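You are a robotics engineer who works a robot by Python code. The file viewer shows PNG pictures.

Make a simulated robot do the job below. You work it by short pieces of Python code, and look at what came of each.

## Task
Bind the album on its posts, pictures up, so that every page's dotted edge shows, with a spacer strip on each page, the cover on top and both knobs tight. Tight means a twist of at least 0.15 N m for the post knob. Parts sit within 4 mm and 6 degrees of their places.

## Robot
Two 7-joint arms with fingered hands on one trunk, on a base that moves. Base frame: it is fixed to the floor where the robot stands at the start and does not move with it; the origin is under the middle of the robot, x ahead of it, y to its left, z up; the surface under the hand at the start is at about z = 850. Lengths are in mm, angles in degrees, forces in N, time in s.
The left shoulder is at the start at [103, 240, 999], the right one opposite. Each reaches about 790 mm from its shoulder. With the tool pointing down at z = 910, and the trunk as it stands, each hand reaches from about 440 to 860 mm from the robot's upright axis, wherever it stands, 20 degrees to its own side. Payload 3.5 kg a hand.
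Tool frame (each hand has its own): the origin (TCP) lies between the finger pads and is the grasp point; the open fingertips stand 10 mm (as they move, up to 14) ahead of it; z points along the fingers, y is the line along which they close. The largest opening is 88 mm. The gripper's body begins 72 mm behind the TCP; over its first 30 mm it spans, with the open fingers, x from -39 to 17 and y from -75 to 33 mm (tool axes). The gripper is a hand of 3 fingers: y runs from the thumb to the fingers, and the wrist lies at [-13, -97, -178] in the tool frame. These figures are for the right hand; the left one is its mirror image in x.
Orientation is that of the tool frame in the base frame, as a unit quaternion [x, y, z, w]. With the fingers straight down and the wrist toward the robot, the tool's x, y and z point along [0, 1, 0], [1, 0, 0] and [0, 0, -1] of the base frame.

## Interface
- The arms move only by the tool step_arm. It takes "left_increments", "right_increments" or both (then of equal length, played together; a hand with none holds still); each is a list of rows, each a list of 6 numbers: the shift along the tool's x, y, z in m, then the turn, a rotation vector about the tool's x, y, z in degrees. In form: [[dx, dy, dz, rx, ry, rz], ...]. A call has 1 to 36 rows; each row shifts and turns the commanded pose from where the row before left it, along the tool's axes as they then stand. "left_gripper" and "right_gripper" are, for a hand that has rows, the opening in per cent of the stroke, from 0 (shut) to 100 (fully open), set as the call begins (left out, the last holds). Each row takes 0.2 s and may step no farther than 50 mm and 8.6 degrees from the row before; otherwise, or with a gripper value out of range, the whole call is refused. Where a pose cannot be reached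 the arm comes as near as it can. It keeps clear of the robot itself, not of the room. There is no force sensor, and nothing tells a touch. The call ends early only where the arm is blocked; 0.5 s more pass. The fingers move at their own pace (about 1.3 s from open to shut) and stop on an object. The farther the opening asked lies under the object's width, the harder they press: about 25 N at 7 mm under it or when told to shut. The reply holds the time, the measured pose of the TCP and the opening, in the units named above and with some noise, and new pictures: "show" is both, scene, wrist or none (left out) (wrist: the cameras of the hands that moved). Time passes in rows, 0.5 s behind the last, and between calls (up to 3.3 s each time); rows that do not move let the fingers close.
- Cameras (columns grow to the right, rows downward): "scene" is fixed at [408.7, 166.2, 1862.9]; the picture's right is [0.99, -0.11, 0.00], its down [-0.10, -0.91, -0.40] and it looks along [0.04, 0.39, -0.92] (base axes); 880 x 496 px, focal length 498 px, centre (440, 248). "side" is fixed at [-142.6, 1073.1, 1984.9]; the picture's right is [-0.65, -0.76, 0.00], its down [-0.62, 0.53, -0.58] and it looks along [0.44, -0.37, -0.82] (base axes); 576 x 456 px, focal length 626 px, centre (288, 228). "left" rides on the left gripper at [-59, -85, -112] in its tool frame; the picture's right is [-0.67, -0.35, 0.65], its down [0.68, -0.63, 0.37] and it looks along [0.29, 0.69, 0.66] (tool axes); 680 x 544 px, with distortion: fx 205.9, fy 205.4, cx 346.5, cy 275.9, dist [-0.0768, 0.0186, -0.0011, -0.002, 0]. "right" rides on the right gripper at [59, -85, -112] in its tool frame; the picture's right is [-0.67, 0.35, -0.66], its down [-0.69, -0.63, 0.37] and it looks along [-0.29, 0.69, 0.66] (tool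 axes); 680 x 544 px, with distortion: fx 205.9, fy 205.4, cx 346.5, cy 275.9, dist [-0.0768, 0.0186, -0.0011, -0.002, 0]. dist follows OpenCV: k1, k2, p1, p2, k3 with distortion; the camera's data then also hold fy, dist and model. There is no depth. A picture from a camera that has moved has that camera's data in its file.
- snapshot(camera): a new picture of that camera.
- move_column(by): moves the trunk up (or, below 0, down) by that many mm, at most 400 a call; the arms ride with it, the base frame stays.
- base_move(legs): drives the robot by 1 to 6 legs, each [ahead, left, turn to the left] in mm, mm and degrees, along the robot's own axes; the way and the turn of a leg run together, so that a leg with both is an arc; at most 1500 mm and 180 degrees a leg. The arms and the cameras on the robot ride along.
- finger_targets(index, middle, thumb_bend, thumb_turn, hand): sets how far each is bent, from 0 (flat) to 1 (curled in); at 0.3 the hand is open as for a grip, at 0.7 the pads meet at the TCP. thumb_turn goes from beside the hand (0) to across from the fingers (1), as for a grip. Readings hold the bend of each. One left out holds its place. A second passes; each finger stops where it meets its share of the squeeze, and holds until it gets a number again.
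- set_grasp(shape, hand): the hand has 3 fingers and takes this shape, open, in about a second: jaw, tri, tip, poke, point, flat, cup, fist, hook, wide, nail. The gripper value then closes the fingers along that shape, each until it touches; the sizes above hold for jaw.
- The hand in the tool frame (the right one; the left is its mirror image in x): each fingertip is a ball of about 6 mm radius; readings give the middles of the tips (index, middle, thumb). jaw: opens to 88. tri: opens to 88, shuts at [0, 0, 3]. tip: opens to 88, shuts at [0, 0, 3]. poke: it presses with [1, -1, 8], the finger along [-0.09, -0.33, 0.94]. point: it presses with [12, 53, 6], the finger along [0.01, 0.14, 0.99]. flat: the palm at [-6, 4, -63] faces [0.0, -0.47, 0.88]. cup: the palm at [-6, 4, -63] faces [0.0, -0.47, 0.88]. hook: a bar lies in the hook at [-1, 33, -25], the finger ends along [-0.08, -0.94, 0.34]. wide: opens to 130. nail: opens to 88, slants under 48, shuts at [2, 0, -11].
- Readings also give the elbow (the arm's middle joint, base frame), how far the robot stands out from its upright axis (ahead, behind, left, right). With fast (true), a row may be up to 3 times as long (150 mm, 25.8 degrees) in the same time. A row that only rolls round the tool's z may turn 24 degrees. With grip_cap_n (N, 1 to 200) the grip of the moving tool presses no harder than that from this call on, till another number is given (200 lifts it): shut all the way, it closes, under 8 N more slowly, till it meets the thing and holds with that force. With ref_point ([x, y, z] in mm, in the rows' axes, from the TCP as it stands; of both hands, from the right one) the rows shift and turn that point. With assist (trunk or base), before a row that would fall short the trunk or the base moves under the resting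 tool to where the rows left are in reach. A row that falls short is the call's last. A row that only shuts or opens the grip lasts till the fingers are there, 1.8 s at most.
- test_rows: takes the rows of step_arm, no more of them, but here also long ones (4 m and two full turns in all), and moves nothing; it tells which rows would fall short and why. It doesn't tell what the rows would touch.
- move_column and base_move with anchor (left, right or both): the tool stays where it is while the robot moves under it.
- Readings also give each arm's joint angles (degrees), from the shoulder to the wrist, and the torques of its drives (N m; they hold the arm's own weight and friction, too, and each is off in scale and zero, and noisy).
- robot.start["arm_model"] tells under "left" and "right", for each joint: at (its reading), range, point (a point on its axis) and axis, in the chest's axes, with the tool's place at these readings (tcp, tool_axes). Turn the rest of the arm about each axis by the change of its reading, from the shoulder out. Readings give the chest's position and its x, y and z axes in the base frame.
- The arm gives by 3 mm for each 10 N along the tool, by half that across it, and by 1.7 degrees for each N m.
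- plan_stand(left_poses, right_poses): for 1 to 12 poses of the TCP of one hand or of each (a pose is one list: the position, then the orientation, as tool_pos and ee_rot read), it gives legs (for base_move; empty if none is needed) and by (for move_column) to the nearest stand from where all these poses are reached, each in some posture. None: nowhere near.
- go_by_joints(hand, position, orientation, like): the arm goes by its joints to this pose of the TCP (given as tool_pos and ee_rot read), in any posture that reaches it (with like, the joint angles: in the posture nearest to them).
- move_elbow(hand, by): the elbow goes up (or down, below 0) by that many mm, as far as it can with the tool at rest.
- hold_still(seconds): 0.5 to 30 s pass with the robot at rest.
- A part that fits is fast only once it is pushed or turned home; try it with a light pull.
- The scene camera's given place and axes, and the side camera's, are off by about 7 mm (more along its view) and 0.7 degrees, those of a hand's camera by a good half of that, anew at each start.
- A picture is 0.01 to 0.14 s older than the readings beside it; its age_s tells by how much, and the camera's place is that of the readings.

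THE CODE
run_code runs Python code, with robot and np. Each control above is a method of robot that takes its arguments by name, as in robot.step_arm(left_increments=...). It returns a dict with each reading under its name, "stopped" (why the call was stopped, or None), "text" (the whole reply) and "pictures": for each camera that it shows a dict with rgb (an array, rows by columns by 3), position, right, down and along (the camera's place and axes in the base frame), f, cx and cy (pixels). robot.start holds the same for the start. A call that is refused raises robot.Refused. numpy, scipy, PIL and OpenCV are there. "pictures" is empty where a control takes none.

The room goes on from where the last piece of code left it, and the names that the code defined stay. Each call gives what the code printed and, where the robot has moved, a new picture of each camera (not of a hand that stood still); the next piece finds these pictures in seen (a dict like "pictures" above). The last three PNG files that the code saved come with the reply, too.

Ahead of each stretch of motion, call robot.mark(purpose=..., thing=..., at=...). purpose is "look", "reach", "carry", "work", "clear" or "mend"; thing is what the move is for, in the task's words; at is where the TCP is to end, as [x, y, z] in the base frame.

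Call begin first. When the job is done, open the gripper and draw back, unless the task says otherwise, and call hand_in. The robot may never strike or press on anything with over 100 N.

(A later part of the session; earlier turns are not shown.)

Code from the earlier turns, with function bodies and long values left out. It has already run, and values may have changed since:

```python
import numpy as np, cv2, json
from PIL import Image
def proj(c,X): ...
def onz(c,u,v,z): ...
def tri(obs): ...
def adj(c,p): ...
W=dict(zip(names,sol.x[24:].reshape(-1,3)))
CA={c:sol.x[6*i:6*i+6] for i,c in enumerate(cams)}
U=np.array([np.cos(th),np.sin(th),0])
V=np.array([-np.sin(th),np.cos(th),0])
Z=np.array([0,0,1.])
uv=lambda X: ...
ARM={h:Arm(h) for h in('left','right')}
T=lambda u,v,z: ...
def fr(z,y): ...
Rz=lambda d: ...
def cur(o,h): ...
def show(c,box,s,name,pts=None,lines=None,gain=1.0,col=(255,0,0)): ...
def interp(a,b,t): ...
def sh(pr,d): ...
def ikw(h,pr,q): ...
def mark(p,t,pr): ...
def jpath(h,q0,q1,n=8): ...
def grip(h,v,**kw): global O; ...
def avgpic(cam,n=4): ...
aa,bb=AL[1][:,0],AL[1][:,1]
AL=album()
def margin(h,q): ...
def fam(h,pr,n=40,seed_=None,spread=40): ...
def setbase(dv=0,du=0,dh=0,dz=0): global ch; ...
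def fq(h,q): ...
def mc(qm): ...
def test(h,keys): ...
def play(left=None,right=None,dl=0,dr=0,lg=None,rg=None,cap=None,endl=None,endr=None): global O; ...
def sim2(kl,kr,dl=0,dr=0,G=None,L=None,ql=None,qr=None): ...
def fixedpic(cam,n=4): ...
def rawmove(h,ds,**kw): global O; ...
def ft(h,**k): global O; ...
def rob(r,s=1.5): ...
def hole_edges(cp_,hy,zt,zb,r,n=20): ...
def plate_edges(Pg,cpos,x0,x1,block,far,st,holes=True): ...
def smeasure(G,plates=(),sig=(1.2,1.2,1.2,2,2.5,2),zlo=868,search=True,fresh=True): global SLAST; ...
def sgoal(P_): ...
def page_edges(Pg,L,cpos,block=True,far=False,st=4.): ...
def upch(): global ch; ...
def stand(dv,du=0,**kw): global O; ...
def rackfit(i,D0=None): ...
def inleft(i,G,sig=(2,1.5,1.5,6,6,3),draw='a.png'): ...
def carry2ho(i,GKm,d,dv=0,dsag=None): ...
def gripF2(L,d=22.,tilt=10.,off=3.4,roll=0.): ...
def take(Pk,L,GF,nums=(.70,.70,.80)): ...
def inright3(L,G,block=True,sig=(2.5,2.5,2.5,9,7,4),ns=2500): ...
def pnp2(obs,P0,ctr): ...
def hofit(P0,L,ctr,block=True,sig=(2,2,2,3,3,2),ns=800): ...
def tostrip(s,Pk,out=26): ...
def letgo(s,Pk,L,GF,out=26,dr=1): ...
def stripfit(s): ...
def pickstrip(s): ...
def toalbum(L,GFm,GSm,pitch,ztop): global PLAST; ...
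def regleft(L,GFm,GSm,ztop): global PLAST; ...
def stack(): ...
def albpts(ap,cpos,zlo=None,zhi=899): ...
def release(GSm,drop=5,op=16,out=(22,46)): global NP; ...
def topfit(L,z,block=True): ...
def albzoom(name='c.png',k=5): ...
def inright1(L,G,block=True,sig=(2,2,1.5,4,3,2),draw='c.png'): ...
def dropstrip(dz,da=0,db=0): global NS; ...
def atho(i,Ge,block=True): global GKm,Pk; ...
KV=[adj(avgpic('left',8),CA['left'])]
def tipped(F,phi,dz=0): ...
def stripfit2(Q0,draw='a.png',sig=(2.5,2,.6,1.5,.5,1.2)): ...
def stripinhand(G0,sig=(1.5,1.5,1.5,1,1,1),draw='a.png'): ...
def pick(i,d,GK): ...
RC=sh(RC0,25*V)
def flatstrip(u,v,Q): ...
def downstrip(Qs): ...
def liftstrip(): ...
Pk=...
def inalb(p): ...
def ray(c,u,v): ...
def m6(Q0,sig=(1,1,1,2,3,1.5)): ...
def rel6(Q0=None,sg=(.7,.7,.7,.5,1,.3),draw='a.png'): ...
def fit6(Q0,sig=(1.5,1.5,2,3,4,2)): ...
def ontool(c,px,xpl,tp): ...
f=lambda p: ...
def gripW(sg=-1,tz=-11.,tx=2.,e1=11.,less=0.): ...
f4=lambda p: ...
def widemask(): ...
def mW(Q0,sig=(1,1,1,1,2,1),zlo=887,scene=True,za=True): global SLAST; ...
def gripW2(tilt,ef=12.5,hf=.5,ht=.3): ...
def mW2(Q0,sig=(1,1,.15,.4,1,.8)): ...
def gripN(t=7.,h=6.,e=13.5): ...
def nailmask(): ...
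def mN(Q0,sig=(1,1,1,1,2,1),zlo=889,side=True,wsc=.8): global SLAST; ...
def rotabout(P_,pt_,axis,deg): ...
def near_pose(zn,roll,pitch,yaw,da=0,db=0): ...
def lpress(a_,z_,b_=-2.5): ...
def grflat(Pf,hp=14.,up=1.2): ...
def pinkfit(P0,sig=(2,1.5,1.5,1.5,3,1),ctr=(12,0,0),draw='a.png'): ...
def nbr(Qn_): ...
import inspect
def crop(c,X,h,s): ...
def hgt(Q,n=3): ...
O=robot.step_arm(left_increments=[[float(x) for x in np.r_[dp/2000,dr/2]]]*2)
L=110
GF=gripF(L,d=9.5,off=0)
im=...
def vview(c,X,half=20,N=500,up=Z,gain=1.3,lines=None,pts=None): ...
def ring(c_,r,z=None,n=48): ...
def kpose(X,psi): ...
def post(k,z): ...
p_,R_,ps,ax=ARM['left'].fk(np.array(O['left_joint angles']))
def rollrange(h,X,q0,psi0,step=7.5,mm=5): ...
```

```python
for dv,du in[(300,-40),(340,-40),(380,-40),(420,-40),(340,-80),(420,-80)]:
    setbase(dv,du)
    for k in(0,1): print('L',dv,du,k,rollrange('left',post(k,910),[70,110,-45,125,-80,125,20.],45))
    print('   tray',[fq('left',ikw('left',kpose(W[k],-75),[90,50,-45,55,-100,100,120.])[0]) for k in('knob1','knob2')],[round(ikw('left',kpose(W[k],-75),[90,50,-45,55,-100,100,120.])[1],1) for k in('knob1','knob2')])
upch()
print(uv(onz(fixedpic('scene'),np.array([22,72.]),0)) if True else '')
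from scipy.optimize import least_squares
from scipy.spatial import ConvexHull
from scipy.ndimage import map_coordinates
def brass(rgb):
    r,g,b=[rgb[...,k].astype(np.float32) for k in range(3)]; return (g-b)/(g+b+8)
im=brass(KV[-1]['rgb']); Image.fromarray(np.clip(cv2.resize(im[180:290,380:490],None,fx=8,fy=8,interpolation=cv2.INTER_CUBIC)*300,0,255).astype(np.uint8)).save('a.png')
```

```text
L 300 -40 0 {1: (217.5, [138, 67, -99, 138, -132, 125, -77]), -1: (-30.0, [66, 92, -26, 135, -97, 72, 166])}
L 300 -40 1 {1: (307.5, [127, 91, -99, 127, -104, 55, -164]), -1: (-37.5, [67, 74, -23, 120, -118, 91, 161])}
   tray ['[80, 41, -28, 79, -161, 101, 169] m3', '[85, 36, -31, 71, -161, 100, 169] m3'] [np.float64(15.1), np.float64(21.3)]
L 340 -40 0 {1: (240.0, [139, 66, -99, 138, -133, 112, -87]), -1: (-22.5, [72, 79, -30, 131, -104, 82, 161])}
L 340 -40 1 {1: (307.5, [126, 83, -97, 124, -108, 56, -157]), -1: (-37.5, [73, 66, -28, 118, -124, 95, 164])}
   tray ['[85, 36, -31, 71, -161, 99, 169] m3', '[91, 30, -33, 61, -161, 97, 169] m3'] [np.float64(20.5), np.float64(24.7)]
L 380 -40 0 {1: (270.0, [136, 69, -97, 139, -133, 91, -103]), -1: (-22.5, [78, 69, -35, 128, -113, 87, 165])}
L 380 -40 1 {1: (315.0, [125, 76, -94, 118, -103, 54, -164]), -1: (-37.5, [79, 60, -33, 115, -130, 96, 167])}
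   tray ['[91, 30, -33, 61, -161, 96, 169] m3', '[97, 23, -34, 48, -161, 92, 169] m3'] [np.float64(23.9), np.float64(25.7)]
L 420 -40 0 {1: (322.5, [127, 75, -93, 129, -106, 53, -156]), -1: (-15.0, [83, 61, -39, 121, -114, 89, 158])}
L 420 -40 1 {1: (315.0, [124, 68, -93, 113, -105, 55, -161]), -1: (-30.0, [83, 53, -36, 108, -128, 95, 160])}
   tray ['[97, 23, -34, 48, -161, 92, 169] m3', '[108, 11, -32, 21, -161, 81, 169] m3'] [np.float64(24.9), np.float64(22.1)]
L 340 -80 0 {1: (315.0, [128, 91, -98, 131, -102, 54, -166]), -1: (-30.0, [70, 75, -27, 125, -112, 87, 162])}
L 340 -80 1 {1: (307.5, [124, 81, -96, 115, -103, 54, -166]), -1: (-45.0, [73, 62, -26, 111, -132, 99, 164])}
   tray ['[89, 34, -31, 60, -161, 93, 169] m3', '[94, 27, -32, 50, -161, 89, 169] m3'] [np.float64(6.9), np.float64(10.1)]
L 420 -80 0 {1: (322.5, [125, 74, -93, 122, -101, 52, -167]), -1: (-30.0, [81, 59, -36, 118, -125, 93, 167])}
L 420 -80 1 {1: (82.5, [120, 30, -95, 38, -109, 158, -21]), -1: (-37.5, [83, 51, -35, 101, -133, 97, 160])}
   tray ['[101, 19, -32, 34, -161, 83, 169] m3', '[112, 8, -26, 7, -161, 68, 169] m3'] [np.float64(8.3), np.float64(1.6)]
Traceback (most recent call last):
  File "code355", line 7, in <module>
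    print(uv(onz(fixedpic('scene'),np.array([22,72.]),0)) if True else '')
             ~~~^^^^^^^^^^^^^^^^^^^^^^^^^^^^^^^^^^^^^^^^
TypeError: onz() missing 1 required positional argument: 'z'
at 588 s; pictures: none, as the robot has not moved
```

```python
from scipy.optimize import least_squares
from scipy.spatial import ConvexHull
from scipy.ndimage import map_coordinates, gaussian_filter
def brass(rgb):
    r,g,b=[rgb[...,k].astype(np.float32) for k in range(3)]; return (g-b)/(g+b+8)
KS=dict(R=12.4,h=10.,R2=9.,h2=11.8,N=12)
def kverts(P,ph=0.,S=None):
    """P: pose of the knob's bottom centre"""
    S=S or KS; t=np.radians(ph)+np.arange(S['N'])*2*np.pi/S['N']; u_=np.c_[np.cos(t),np.sin(t),0*t]
    v=np.r_[S['R']*u_,S['R']*u_+[0,0,S['h']],S['R2']*u_+[0,0,S['h2']]]; return P[0]+v@P[1].T
def outline(c,X,feat=None,r0=7,r1=20,n=90):
    """edge points of the brass blob round X (pixels), along rays from its middle"""
    F=gaussian_filter(c['rgb'].astype(np.float32),(.5,.5,0)); B=F[...,2] if feat is None else feat(F)
    w=X-c['position']; D=np.linalg.norm(w); w=w/D; r=np.cross(w,Z); r/=np.linalg.norm(r); dn=np.cross(w,r); out=[]
    rr=np.arange(r0,r1,.1)
    for t in np.linspace(0,2*np.pi,n,endpoint=False):
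        px=proj(c,X+rr[:,None]*(np.cos(t)*r+np.sin(t)*dn)); v=map_coordinates(B,[px[:,1],px[:,0]],order=3,mode='nearest'); g=np.gradient(v); k=np.argmax(g); out.append(np.r_[px[k],g[k],t])
    return np.array(out)
def hulldist(pp,q):
    H_=ConvexHull(pp); return (q@H_.equations[:,:2].T+H_.equations[:,2]).max(1)
negbr=lambda F:-brass(F)*200
obs=[]
for ci,c in enumerate(KV):
    for ki,k in enumerate(('knob1','knob2')):
        X=W[k]-2*Z; p=proj(c,np.array([X]))[0]
        if 40<p[0]<640 and 40<p[1]<500: obs.append((ci,ki,outline(c,X,negbr,9,17)))
print([(o[0],o[1]) for o in obs])
def res(x,N):
    S=dict(R=x[6],h=x[7],R2=9.,h2=x[7]+1.8,N=N); r=[]
    for ci,ki,e in obs:
        c=dict(KV[ci]); c['position']=c['position']+x[9+3*ci:12+3*ci]
        P=(np.r_[x[3*ki:3*ki+2],x[8]],np.eye(3)); r.append(hulldist(proj(c,kverts(P,x[3*ki+2],S)),e[:,:2])/.3)
    return np.r_[np.concatenate(r),x[9:]/.8*3,(x[8]-854)/.7*3]
for N in(12,14,16):
    best=None
    for ph in np.linspace(0,360/N,3,endpoint=False):
      for ph2 in np.linspace(0,360/N,3,endpoint=False):
        x0=np.r_[W['knob1'][:2],ph,W['knob2'][:2],ph2,12.4,10,854,np.zeros(3*len(KV))]; r=least_squares(res,x0,args=(N,),loss='soft_l1',max_nfev=15)
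        if best is None or r.cost<best.cost: best=r
    x=best.x; print(N,round(best.cost,1),uv(np.r_[x[:2],0]).round(1),x[2].round(1),uv(np.r_[x[3:5],0]).round(1),x[5].round(1),'R,h,z0',x[6:9].round(2)); globals()[f'kf{N}']=x
```

```text
[(0, 1), (1, 1), (2, 0), (2, 1), (3, 0), (3, 1), (4, 0), (4, 1), (5, 0), (5, 1), (6, 0), (6, 1)]
12 2046.1 [802.2 554.7   0. ] -2.9 [799.7 513.6   0. ] -0.6 R,h,z0 [ 12.12  10.64 856.04]
14 2170.2 [802.2 554.7   0. ] -2.6 [799.8 513.6   0. ] 11.4 R,h,z0 [ 12.02  10.65 856.  ]
16 2159.0 [802.2 554.7   0. ] 14.5 [799.8 513.6   0. ] 12.8 R,h,z0 [ 11.98  10.63 856.09]
at 588 s; pictures: none, as the robot has not moved
```

```python
def klines(P,ph,S=None):
    S=S or KS; v=kverts(P,ph,S); N=S['N']; return [np.r_[v[j*N:(j+1)*N],v[j*N:j*N+1]] for j in range(3)]
x=kf12; S=dict(R=x[6],h=x[7],R2=9.,h2=x[7]+1.8,N=12); rows_=[]
for ki,k in enumerate(('knob1','knob2')):
    r_=[]
    for ci in range(3,7):
        c=dict(KV[ci]); c['position']=c['position']+x[9+3*ci:12+3*ci]; e=[o[2] for o in obs if o[0]==ci and o[1]==ki][0]
        P=(np.r_[x[3*ki:3*ki+2],x[8]],np.eye(3)); pts=[c['position']+140*ray(c,q[0],q[1]) for q in e[::2]] if False else None
        r_.append(vview(c,W[k],20,480,lines=klines(P,x[3*ki+2],S)))
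    rows_.append(np.hstack(r_))
Image.fromarray(np.vstack(rows_)).save('a.png'); print(x[9:].reshape(-1,3).round(1))
c=dict(KV[6]); im=show(c,(380,185,490,285),9,None,gain=1.2)
for o in obs:
    if o[0]==6:
        for q in o[2]: cv2.circle(im,tuple(np.round((q[:2]-[380,185]+.5)*9-.5).astype(int).tolist()),2,(255,0,0),-1)
Image.fromarray(im).save('b.png')
```

```text
[[-0.3 -0.6 -1.1]
 [ 0.4 -0.7 -0.2]
 [ 0.5  0.4 -0.2]
 [-0.1 -1.1  0.7]
 [-0.2  0.3 -0. ]
 [ 0.3  0.9 -0.2]
 [-0.4  0.1  0.6]]
at 588 s; pictures: a.png, b.png
```

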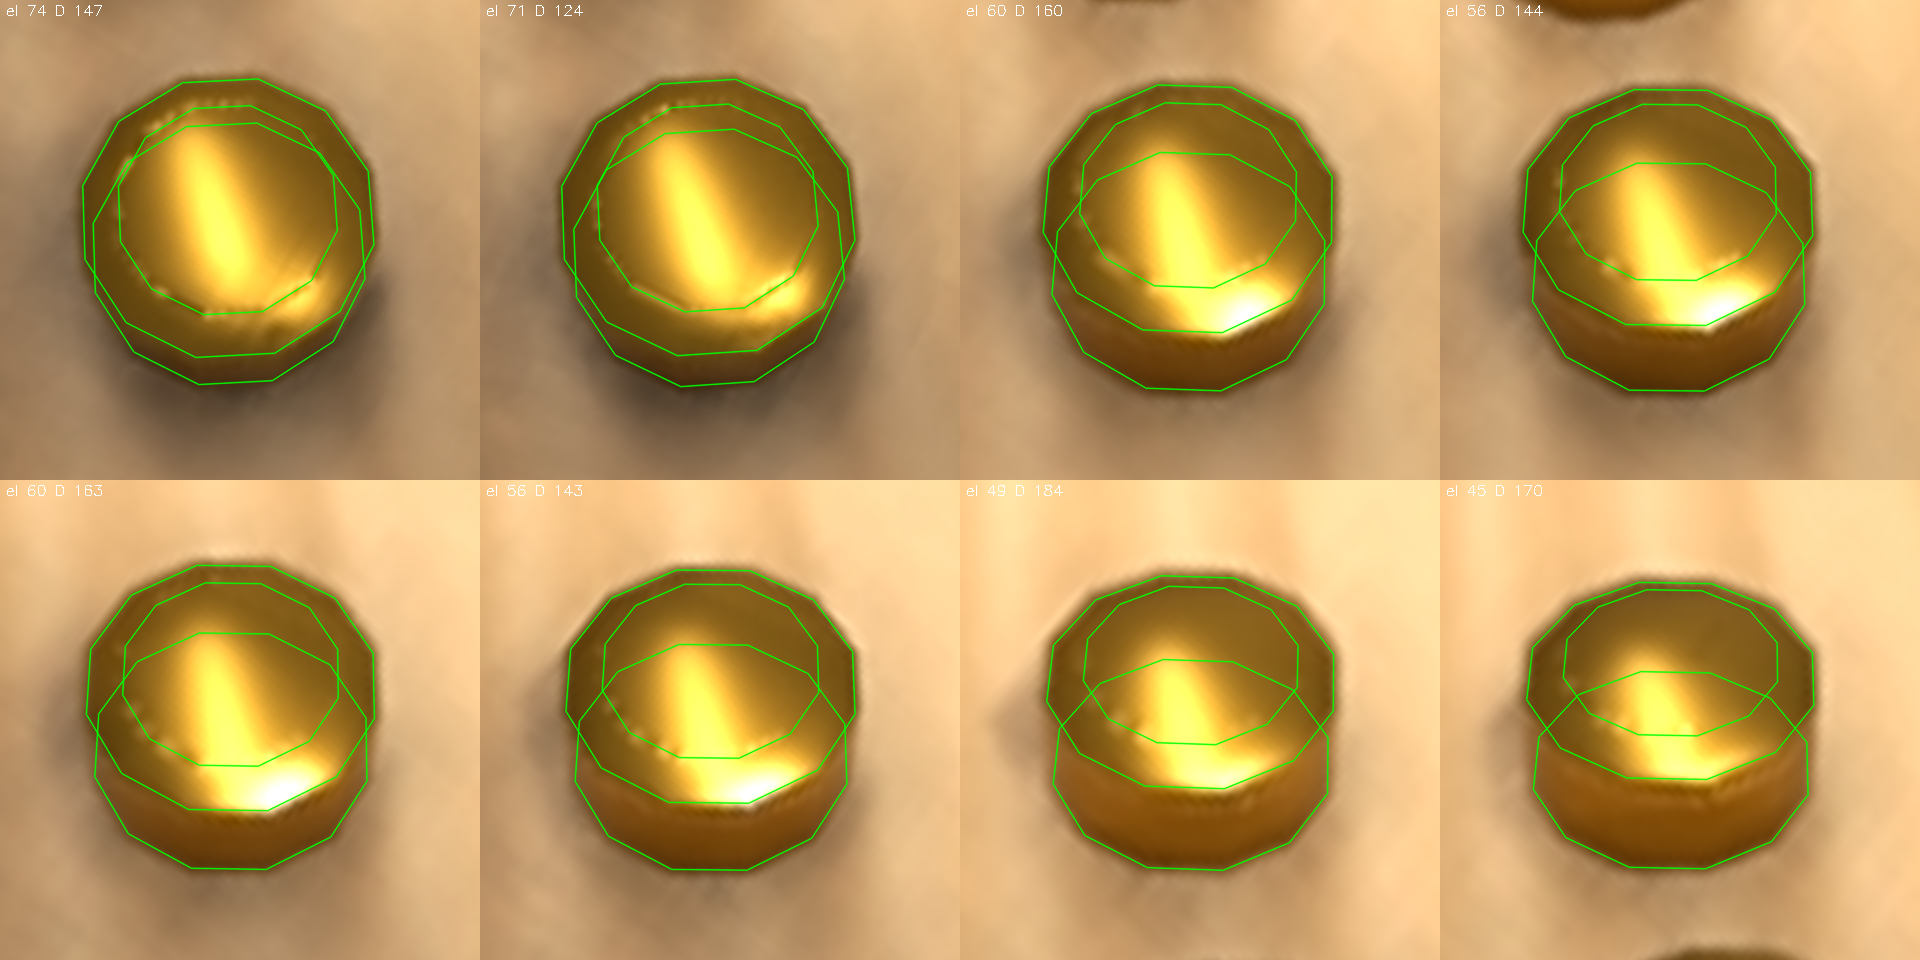

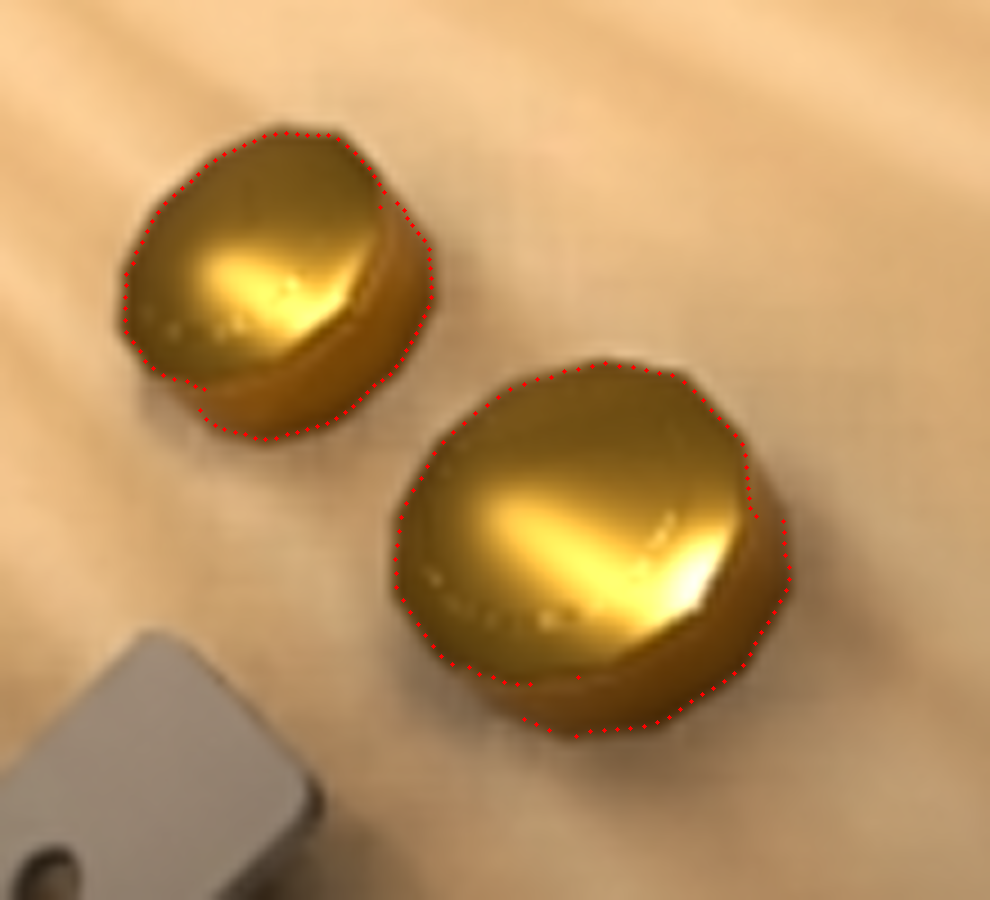

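```python
def ortho(c,u0,u1,v0,v1,z,res=.5):
    uu,vv=np.meshgrid(np.arange(u0,u1,res),np.arange(v0,v1,res)); P=uu[...,None]*U+vv[...,None]*V+z*Z; px=proj(c,P.reshape(-1,3)).reshape(*uu.shape,2).astype(np.float32)
    return cv2.remap(c['rgb'].astype(np.float32),px[...,0],px[...,1],cv2.INTER_CUBIC)
cams=[dict(c,position=c['position']+x[9+3*k:12+3*k]) for k,c in enumerate(KV)]
# tray's near-left corner region
ims=[[ortho(cams[k],735,850,490,640,z,.4) for k in(3,4,5,6)] for z in(854,)]
Image.fromarray(np.clip(np.hstack(ims[0]),0,255).astype(np.uint8)).save('a.png')
# left edge of the tray (v) in each view, for assumed heights
for z in(852,854,856,858):
    out=[]
    for k in(2,3,4,5,6):
        im=ortho(cams[k],770,835,590,640,z,.2); pr=(im[...,0]-im[...,2]).mean(1); g=np.gradient(gaussian_filter(pr,2)); out.append(round(590+.2*np.argmin(g),1))
    print(z,out)
print([uv(c['position']).round() for c in cams])
```

```text
852 [np.float64(602.8), np.float64(610.8), np.float64(610.6), np.float64(610.4), np.float64(610.2)]
854 [np.float64(602.2), np.float64(610.6), np.float64(610.4), np.float64(610.8), np.float64(610.6)]
856 [np.float64(601.6), np.float64(610.4), np.float64(610.0), np.float64(611.2), np.float64(611.0)]
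858 [np.float64(601.0), np.float64(610.2), np.float64(609.8), np.float64(611.4), np.float64(611.4)]
[array([ 813.,  517., 1000.]), array([810., 513., 993.]), array([813., 557., 996.]), array([ 813.,  596., 1004.]), array([813., 594., 980.]), array([ 816.,  635., 1001.]), array([818., 634., 982.])]
at 588 s; pictures: a.png
```

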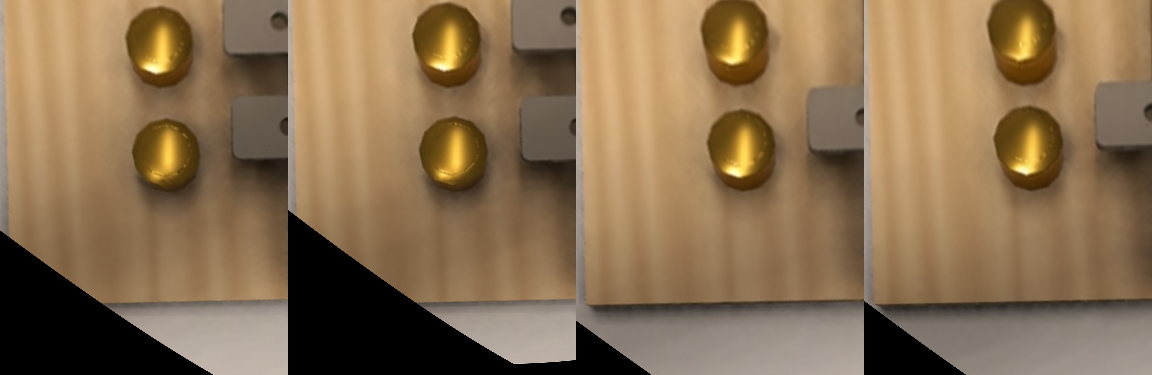

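```python
KS.update(R=12.25,h=10.6,h2=12.4)
KN={1:T(802.2,554.7,856.0),2:T(799.7,513.6,856.0)}
KT=np.array([2.2,.6,10.0])    # knob's bottom centre in the left tool frame
def kgrip(B,psi,kt=None):
    kt=KT if kt is None else kt; R=kpose(B,psi)[1]; return B-R@kt,R
gk=kgrip(KN[2],-65); print(uv(gk[0]))
a=cur(O,'left'); off=sh(a,26*Pk[1][:,1]); q0,_=ikw('left',off,O['left_joint angles'])
hi=sh(gk,85*Z-10*U); q1,e=ikw('left',hi,[92,50,-45,55,-100,100,120.]); print(fq('left',q1),e); ks=jpath('left',q0,q1,5)
kl=[(off,20,6)]+[sh(k,max(0,965-k[0][2])*Z) for k in ks]+[hi,(sh(gk,26*Z),25,6)]
for k in kl: print(uv((k[0] if len(k)==3 else k)[0]).round())
sim2(kl+[gk],[(RC,28,5)],0,1,GF,L); test('left',kl+[gk]); test('right',[(RC,28,5)])
```

```text
[797.76 512.4  866.  ]
[70, 93, -29, 103, -108, 83, 166] m6 0.07057029693229223
[ 634.  420. 1153.]
[ 653.  410. 1099.]
[ 684.  416. 1046.]
[ 721.  439. 1000.]
[757. 473. 967.]
[788. 512. 951.]
[798. 512. 892.]
gap [-6, -8, 9, 23, 33, 42, 59, 79, 94, 102, 113, 126, 139, 151, 163, 175, 185, 183, 182, 182, 184, 189, 198, 204]
err 0 margins 3 23 J4min 72 [55, 88, -25, 105, -113, 72, 169] m3 [88, 63, -33, 121, -83, 74, -61] m23
left every row is in reach
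right every row is in reach
at 588 s; pictures: scene, side
```

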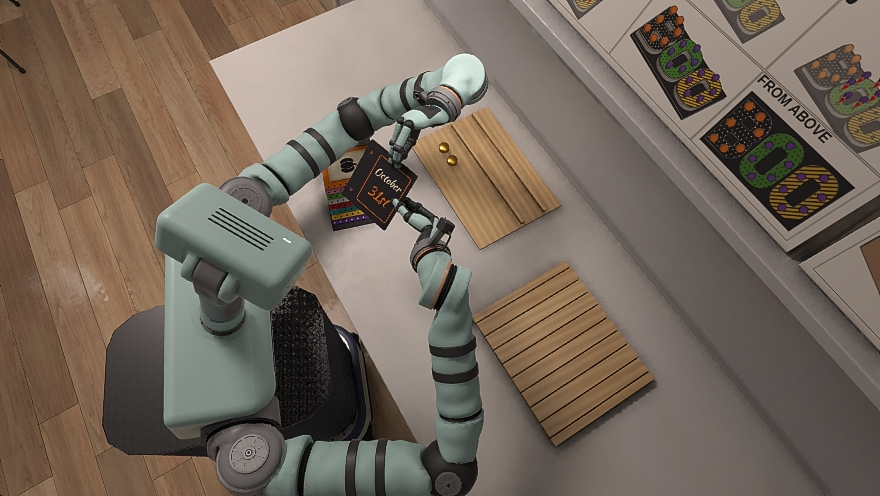

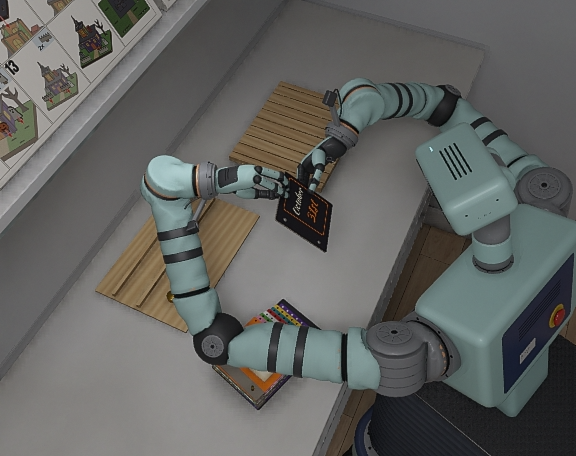

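```python
for psi in(24,):
    gk=kgrip(KN[2],psi)
    hi=sh(gk,90*Z-8*U); q1,e=ikw('left',hi,[92,50,-45,55,-100,100,60.]); print(fq('left',q1),e); ks=jpath('left',q0,q1,5)
    kl=[(off,20,6)]+[sh(k,max(0,970-k[0][2])*Z+w*(U+Z*.5)) for k,w in zip(ks,[14,16,8,0])]+[hi,(sh(gk,26*Z),25,6)]
    for k in kl: print(uv((k[0] if len(k)==3 else k)[0]).round())
    ql,_=sim2(kl+[gk],[(RC,28,5)],0,1,GF,L); test('left',kl+[gk])
```

```text
[102, 74, -62, 59, -104, 141, 34] m23 0.17713213736563743
[ 634.  420. 1153.]
[ 674.  401. 1119.]
[ 708.  401. 1076.]
[ 736.  421. 1029.]
[762. 460. 987.]
[790. 516. 956.]
[798. 516. 892.]
gap [-6, -8, 11, 35, 63, 88, 113, 143, 170, 188, 198, 198, 198, 199, 200, 200]
err 0 margins 17 23 J4min 58 [86, 70, -51, 61, -106, 132, 37] m32 [88, 63, -33, 121, -83, 74, -61] m23
left every row is in reach
at 588 s; pictures: scene, side
```

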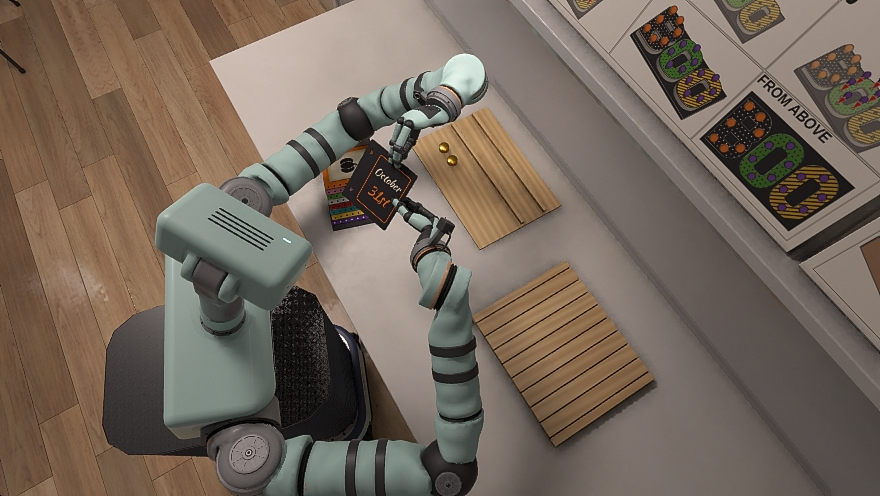

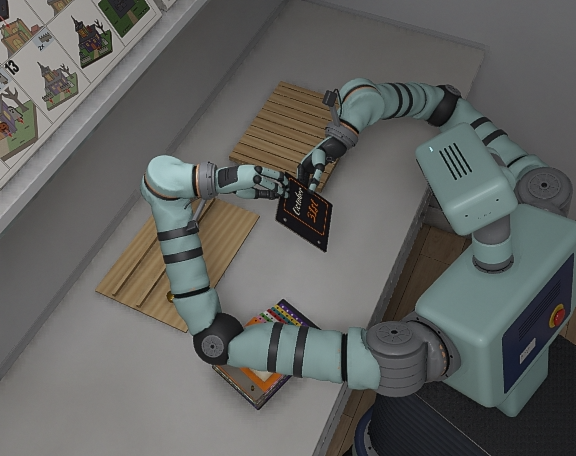

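```python
mark('reach','knob',gk)
grip('left',41); play(left=kl,right=[(RC,28,5)],dr=1); print(O['right_fingertips'],O['left_fingertips'])
G1=inright1(L,GF,False,sig=(2,2,1.5,6,4,3))
cK=adj(avgpic('left',6),CA['left'])
Image.fromarray(np.hstack([vview(cK,KN[k]+6*Z,24,600,lines=klines((KN[k],np.eye(3)),kf12[3*k-1])) for k in(1,2)])).save('a.png')
```

```text
t=589.3 None [ 615.27  414.62 1135.3 ] open 34.8 [[-4.6, 23.6, 4.5], [9.5, 23.7, 4.0], [-0.2, -25.5, 2.0]] [0.54, 0.54, 0.55, 1.0]
t=592.5 left rows 14/14 err [0.2 0.  1.3] [0.1 0.1 0.1] open 34.8 q [91, 72, -55, 62, -105, 134, 37]
t=592.5 right rows 7/14 err [-1.9 -0.9  0.2] [-0.3  0.1  0.1] open 0.0 q [88, 64, -32, 122, -82, 74, -61]
[[4.8, 5.1, 3.2], [-9.8, 3.6, 3.2], [0.0, -6.5, 1.3]] [[-4.6, 23.6, 4.5], [9.5, 23.7, 4.0], [-0.2, -25.5, 2.0]]
  search [83, 83, 83, 83, 83] [-1.4  0.2  0.3 -6.6  1.1  1. ]
  page 0:26/+0.04 1:26/+0.08 2:28/-0.03 3:11/-0.07 9:2/+0.13
 in right pos [101.2  -0.   -0.1] z_tool [-1.    0.01 -0.03] y_tool [ 0.03  0.12 -0.99] [[98.2, 5.4, -4.7], [98.0, -9.3, -4.9], [99.7, -0.8, 6.3]]
at 593 s; pictures: scene, right, left, side, c.png, a.png
```

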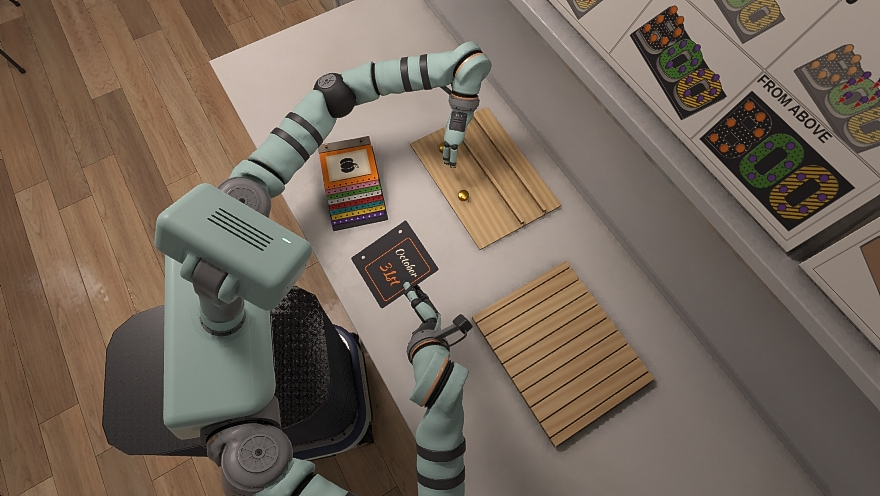

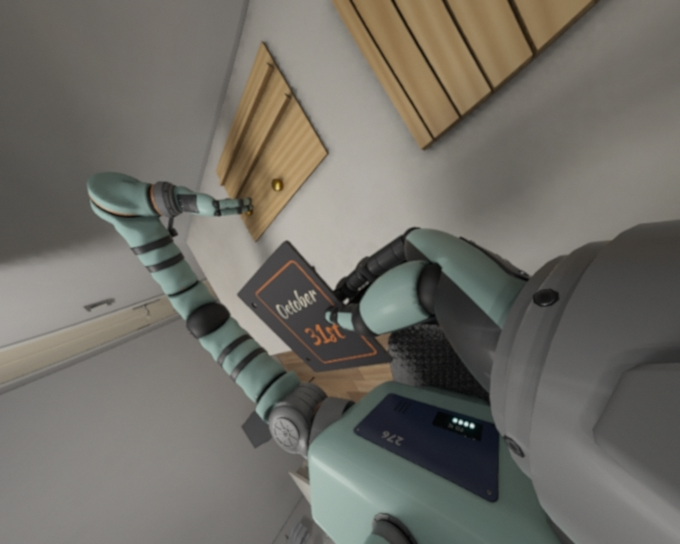

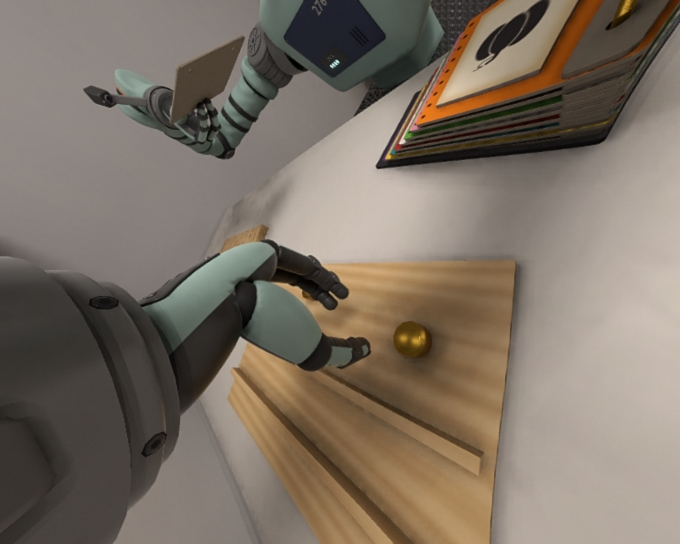

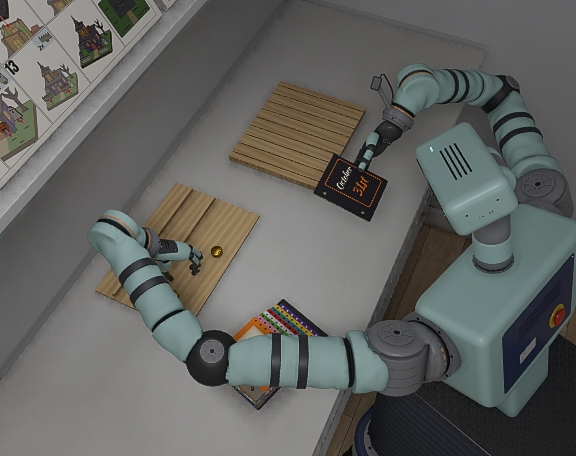

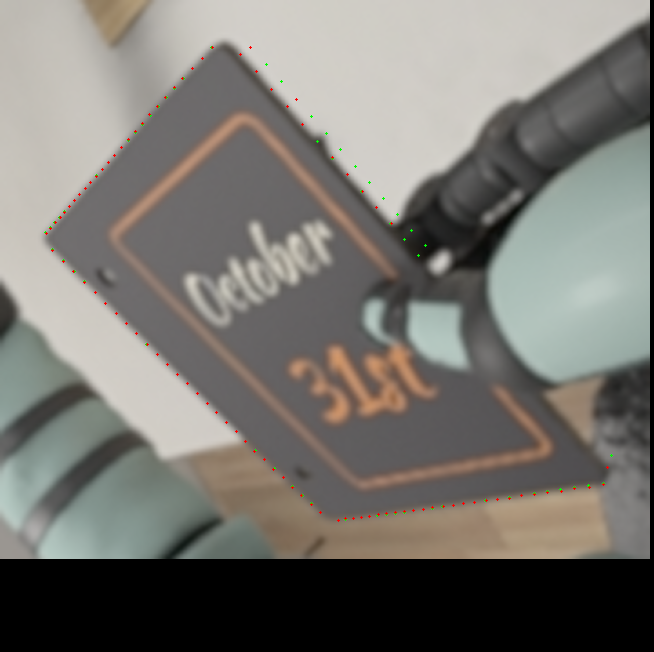

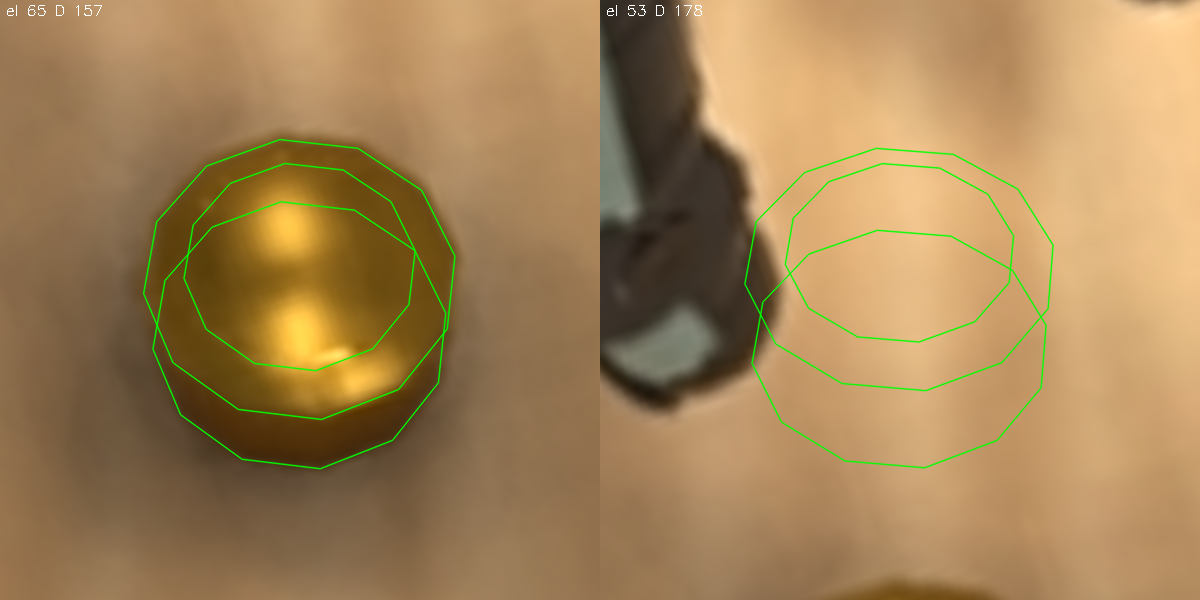

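```python
cS=fixedpic('scene'); cD=fixedpic('side'); cR=adj(avgpic('right',4),CA['right'])
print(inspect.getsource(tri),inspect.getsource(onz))
def blob(c,x0,y0,h=10):
    B=brass(c['rgb'][y0-h:y0+h+1,x0-h:x0+h+1]); m=B>.42; yy,xx=np.nonzero(m); return xx.mean()+x0-h,yy.mean()+y0-h,m.sum()
bs=blob(cS,463,196); bd=blob(cD,217,252); print(bs,bd)
Xs=onz(cS,bs[0],bs[1],863); Xd=onz(cD,bd[0],bd[1],863); print(uv(Xs),uv(Xd))
X=(Xs+Xd)/2
Image.fromarray(np.hstack([vview(c,X,30,480) for c in(cK,cS,cD,cR)])).save('a.png')
```

```text
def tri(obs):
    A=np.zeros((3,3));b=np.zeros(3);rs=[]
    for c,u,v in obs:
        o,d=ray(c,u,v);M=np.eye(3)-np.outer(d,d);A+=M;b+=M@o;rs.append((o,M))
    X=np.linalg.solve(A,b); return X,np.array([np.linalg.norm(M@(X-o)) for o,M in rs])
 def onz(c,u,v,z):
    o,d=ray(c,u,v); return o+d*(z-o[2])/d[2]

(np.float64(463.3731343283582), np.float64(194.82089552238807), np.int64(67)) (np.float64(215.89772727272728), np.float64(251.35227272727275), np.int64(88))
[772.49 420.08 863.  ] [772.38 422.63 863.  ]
at 593 s; pictures: a.png
```

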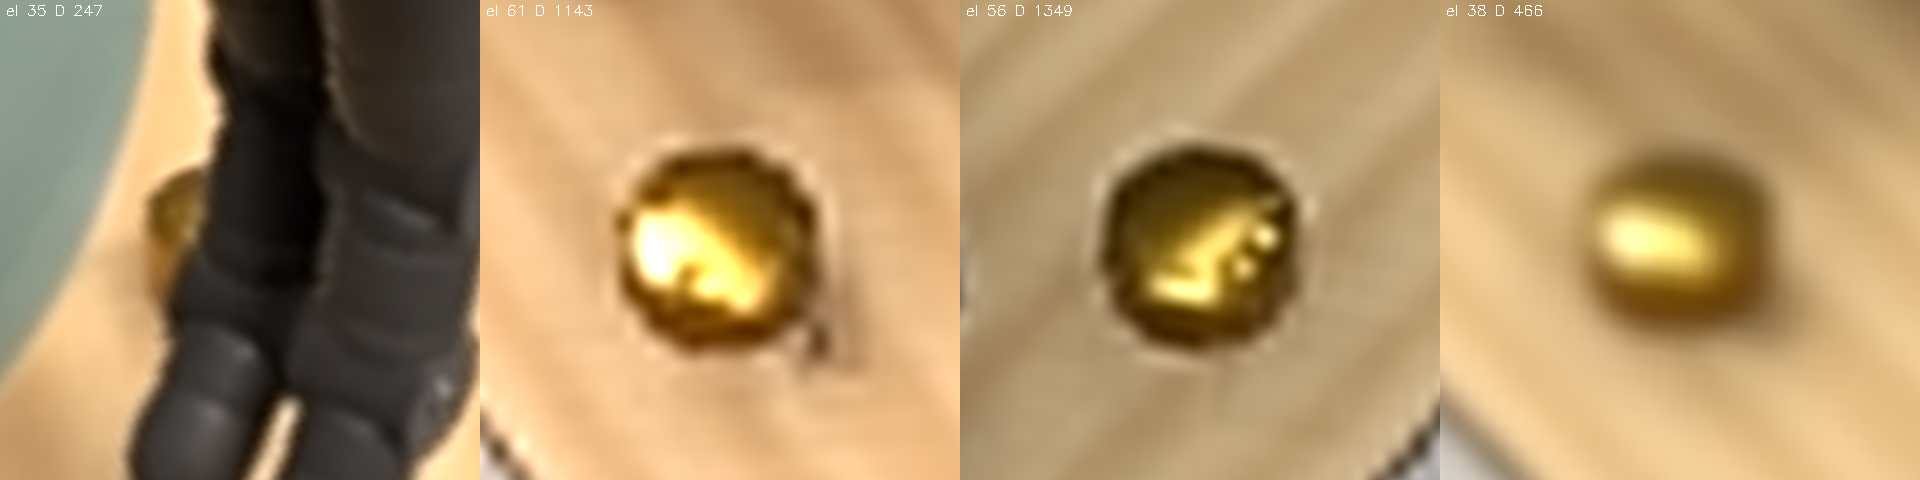

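```python
KN[2]=T(772.4,421.3,856.0); gk=kgrip(KN[2],4)
a=cur(O,'left'); kl=[(sh(interp(a,sh(gk,26*Z),.5),8*Z),30,6),(sh(gk,26*Z),25,6)]
sim2(kl+[gk],[cur(O,'right')],0,0,G1,L)
mark('reach','knob',gk)
if test('left',kl+[gk]):
    play(left=kl)
def kfit(c,B0_,masks=(),sig=(3,3,.3),R0=np.eye(3),draw='a.png',extra=(),r0=8,r1=18,half=24):
    """knob's bottom centre and facet angle from its outline in a close picture"""
    B=np.array(B0_,float); best=None
    for it in range(2):
        e=outline(c,B+6*Z,negbr,r0,r1); ok=e[:,2]>max(1.2,.25*np.median(e[:,2]))
        for p_,r_ in masks:
            w=np.array([ray(c,q[0],q[1])[1] for q in e]); d_=p_-c['position']; ok&=np.linalg.norm(np.cross(w,d_),axis=1)>r_
        e=e[ok]; sc=np.linalg.norm(B-c['position'])/205
        f=lambda x:np.r_[hulldist(proj(c,kverts((x[:3],R0),x[3])),e[:,:2])*sc/.2,(x[:3]-B0_)/sig*2]
        best=min((least_squares(f,np.r_[B,ph],loss='cauchy') for ph in(0,10,20)),key=lambda r:r.cost); B=best.x[:3]
    rr=f(best.x)[:-3]*.2; print('  knob',uv(B).round(2),'facet',round(best.x[3]%30,1),'n',len(e),'inliers',(abs(rr)<.4).sum())
    if draw:
        D=np.linalg.norm(B+6*Z-c['position']); pts=[c['position']+D*ray(c,q[0],q[1])[1] for q in e]
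        Image.fromarray(np.hstack([vview(c,B+6*Z,half,600),vview(c,B+6*Z,half,600,lines=klines((B,R0),best.x[3])+list(extra),pts=pts)])).save(draw)
    return B,best.x[3]
cK=adj(avgpic('left',6),CA['left']); tp=cur(O,'left')
tipm=lambda:[(cur(O,'left')[0]+cur(O,'left')[1]@(np.array(t)+k*np.array([0,np.sign(t[1])*4,-6])),8.5) for t in O['left_fingertips'] for k in range(4)]
B,ph=kfit(cK,KN[2],tipm())
```

```text
gap [198, 198, 199, 200, 198, 197, 201]
err 0 margins 30 22 J4min 62 [77, 66, -37, 81, -102, 108, 85] m56 [88, 63, -33, 121, -82, 74, -61] m23
left every row is in reach
t=594.4 left rows 5/5 err [ 0.1 -0.8  1.2] [ 0.1  0.  -0.3] open 34.8 q [80, 66, -35, 81, -104, 112, 86]
  knob [772.1  418.82 852.81] facet 29.2 n 75 inliers 65
at 594 s; pictures: scene, left, side, a.png
```

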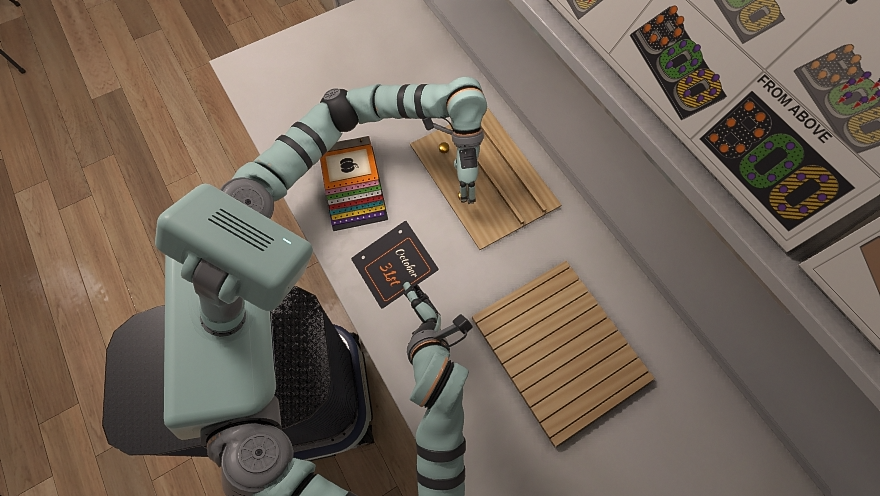

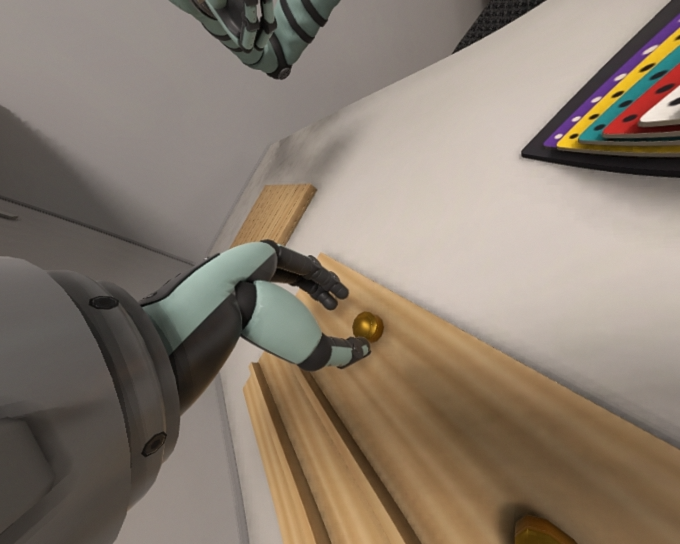

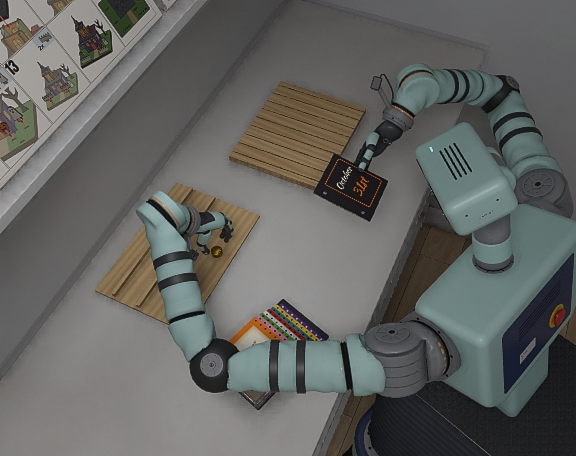

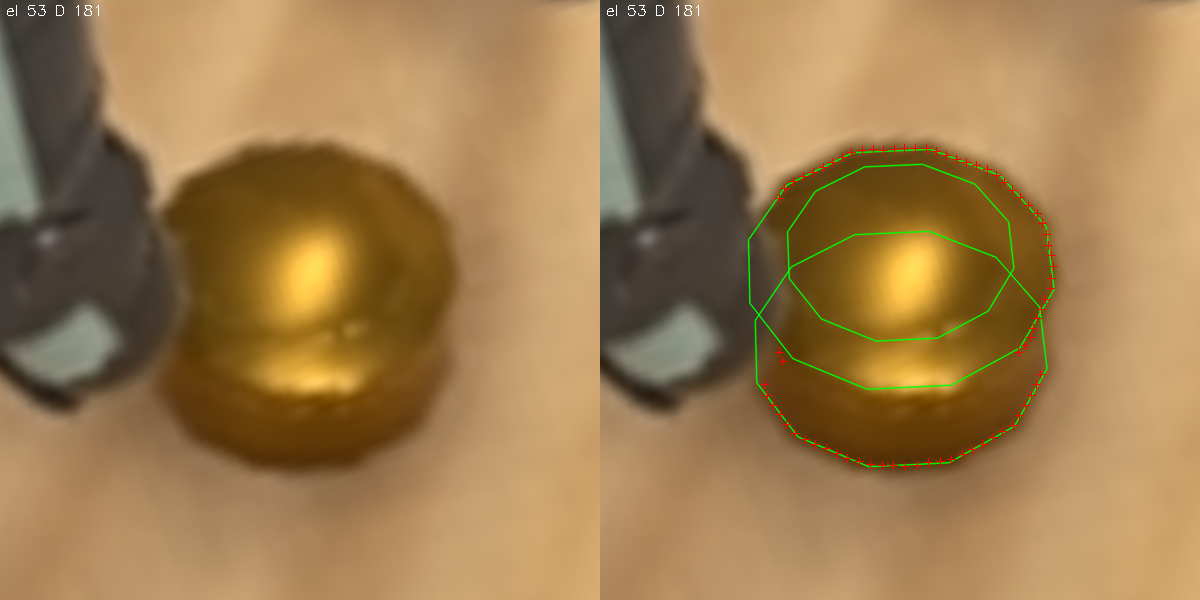

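```python
w=B+6*Z-cK['position']; Bz=B+w*(856-B[2])/w[2]; print(uv(Bz)); KN[2]=(KN[2]+Bz)/2
gk=kgrip(KN[2],4); play(left=[(sh(gk,.2*Z),11,5)]); tp=cur(O,'left'); print(uv(tp[0]),tp[1].T@(KN[2]-tp[0]),O['left_fingertips'])
cK2=adj(avgpic('left',6),CA['left']); B2,ph=kfit(cK2,KN[2],tipm()); w=B2+6*Z-cK2['position']; print(uv(B2+w*(856-B2[2])/w[2]))
o1=[(c,*proj(c,np.array([b+6*Z]))[0]) for c,b in((cK,B),(cK2,B2))]; print(uv(tri(o1)[0]-6*Z),tri(o1)[1])
```

```text
[771.43 421.18 856.  ]
t=595.7 left rows 4/4 err [-1.4  0.8 -0.8] [-0.2 -0.1  0.2] open 34.9 q [77, 66, -35, 82, -103, 109, 86]
[768.75 423.38 865.4 ] [3.76 0.74 9.4 ] [[-4.6, 23.6, 4.5], [9.6, 24.1, 3.1], [-0.2, -25.5, 2.0]]
  knob [771.98 418.47 851.54] facet 27.3 n 81 inliers 61
[770.85 422.55 856.  ]
[773.01 415.21 847.96] [0.12 0.12]
at 596 s; pictures: scene, left, side, a.png
```

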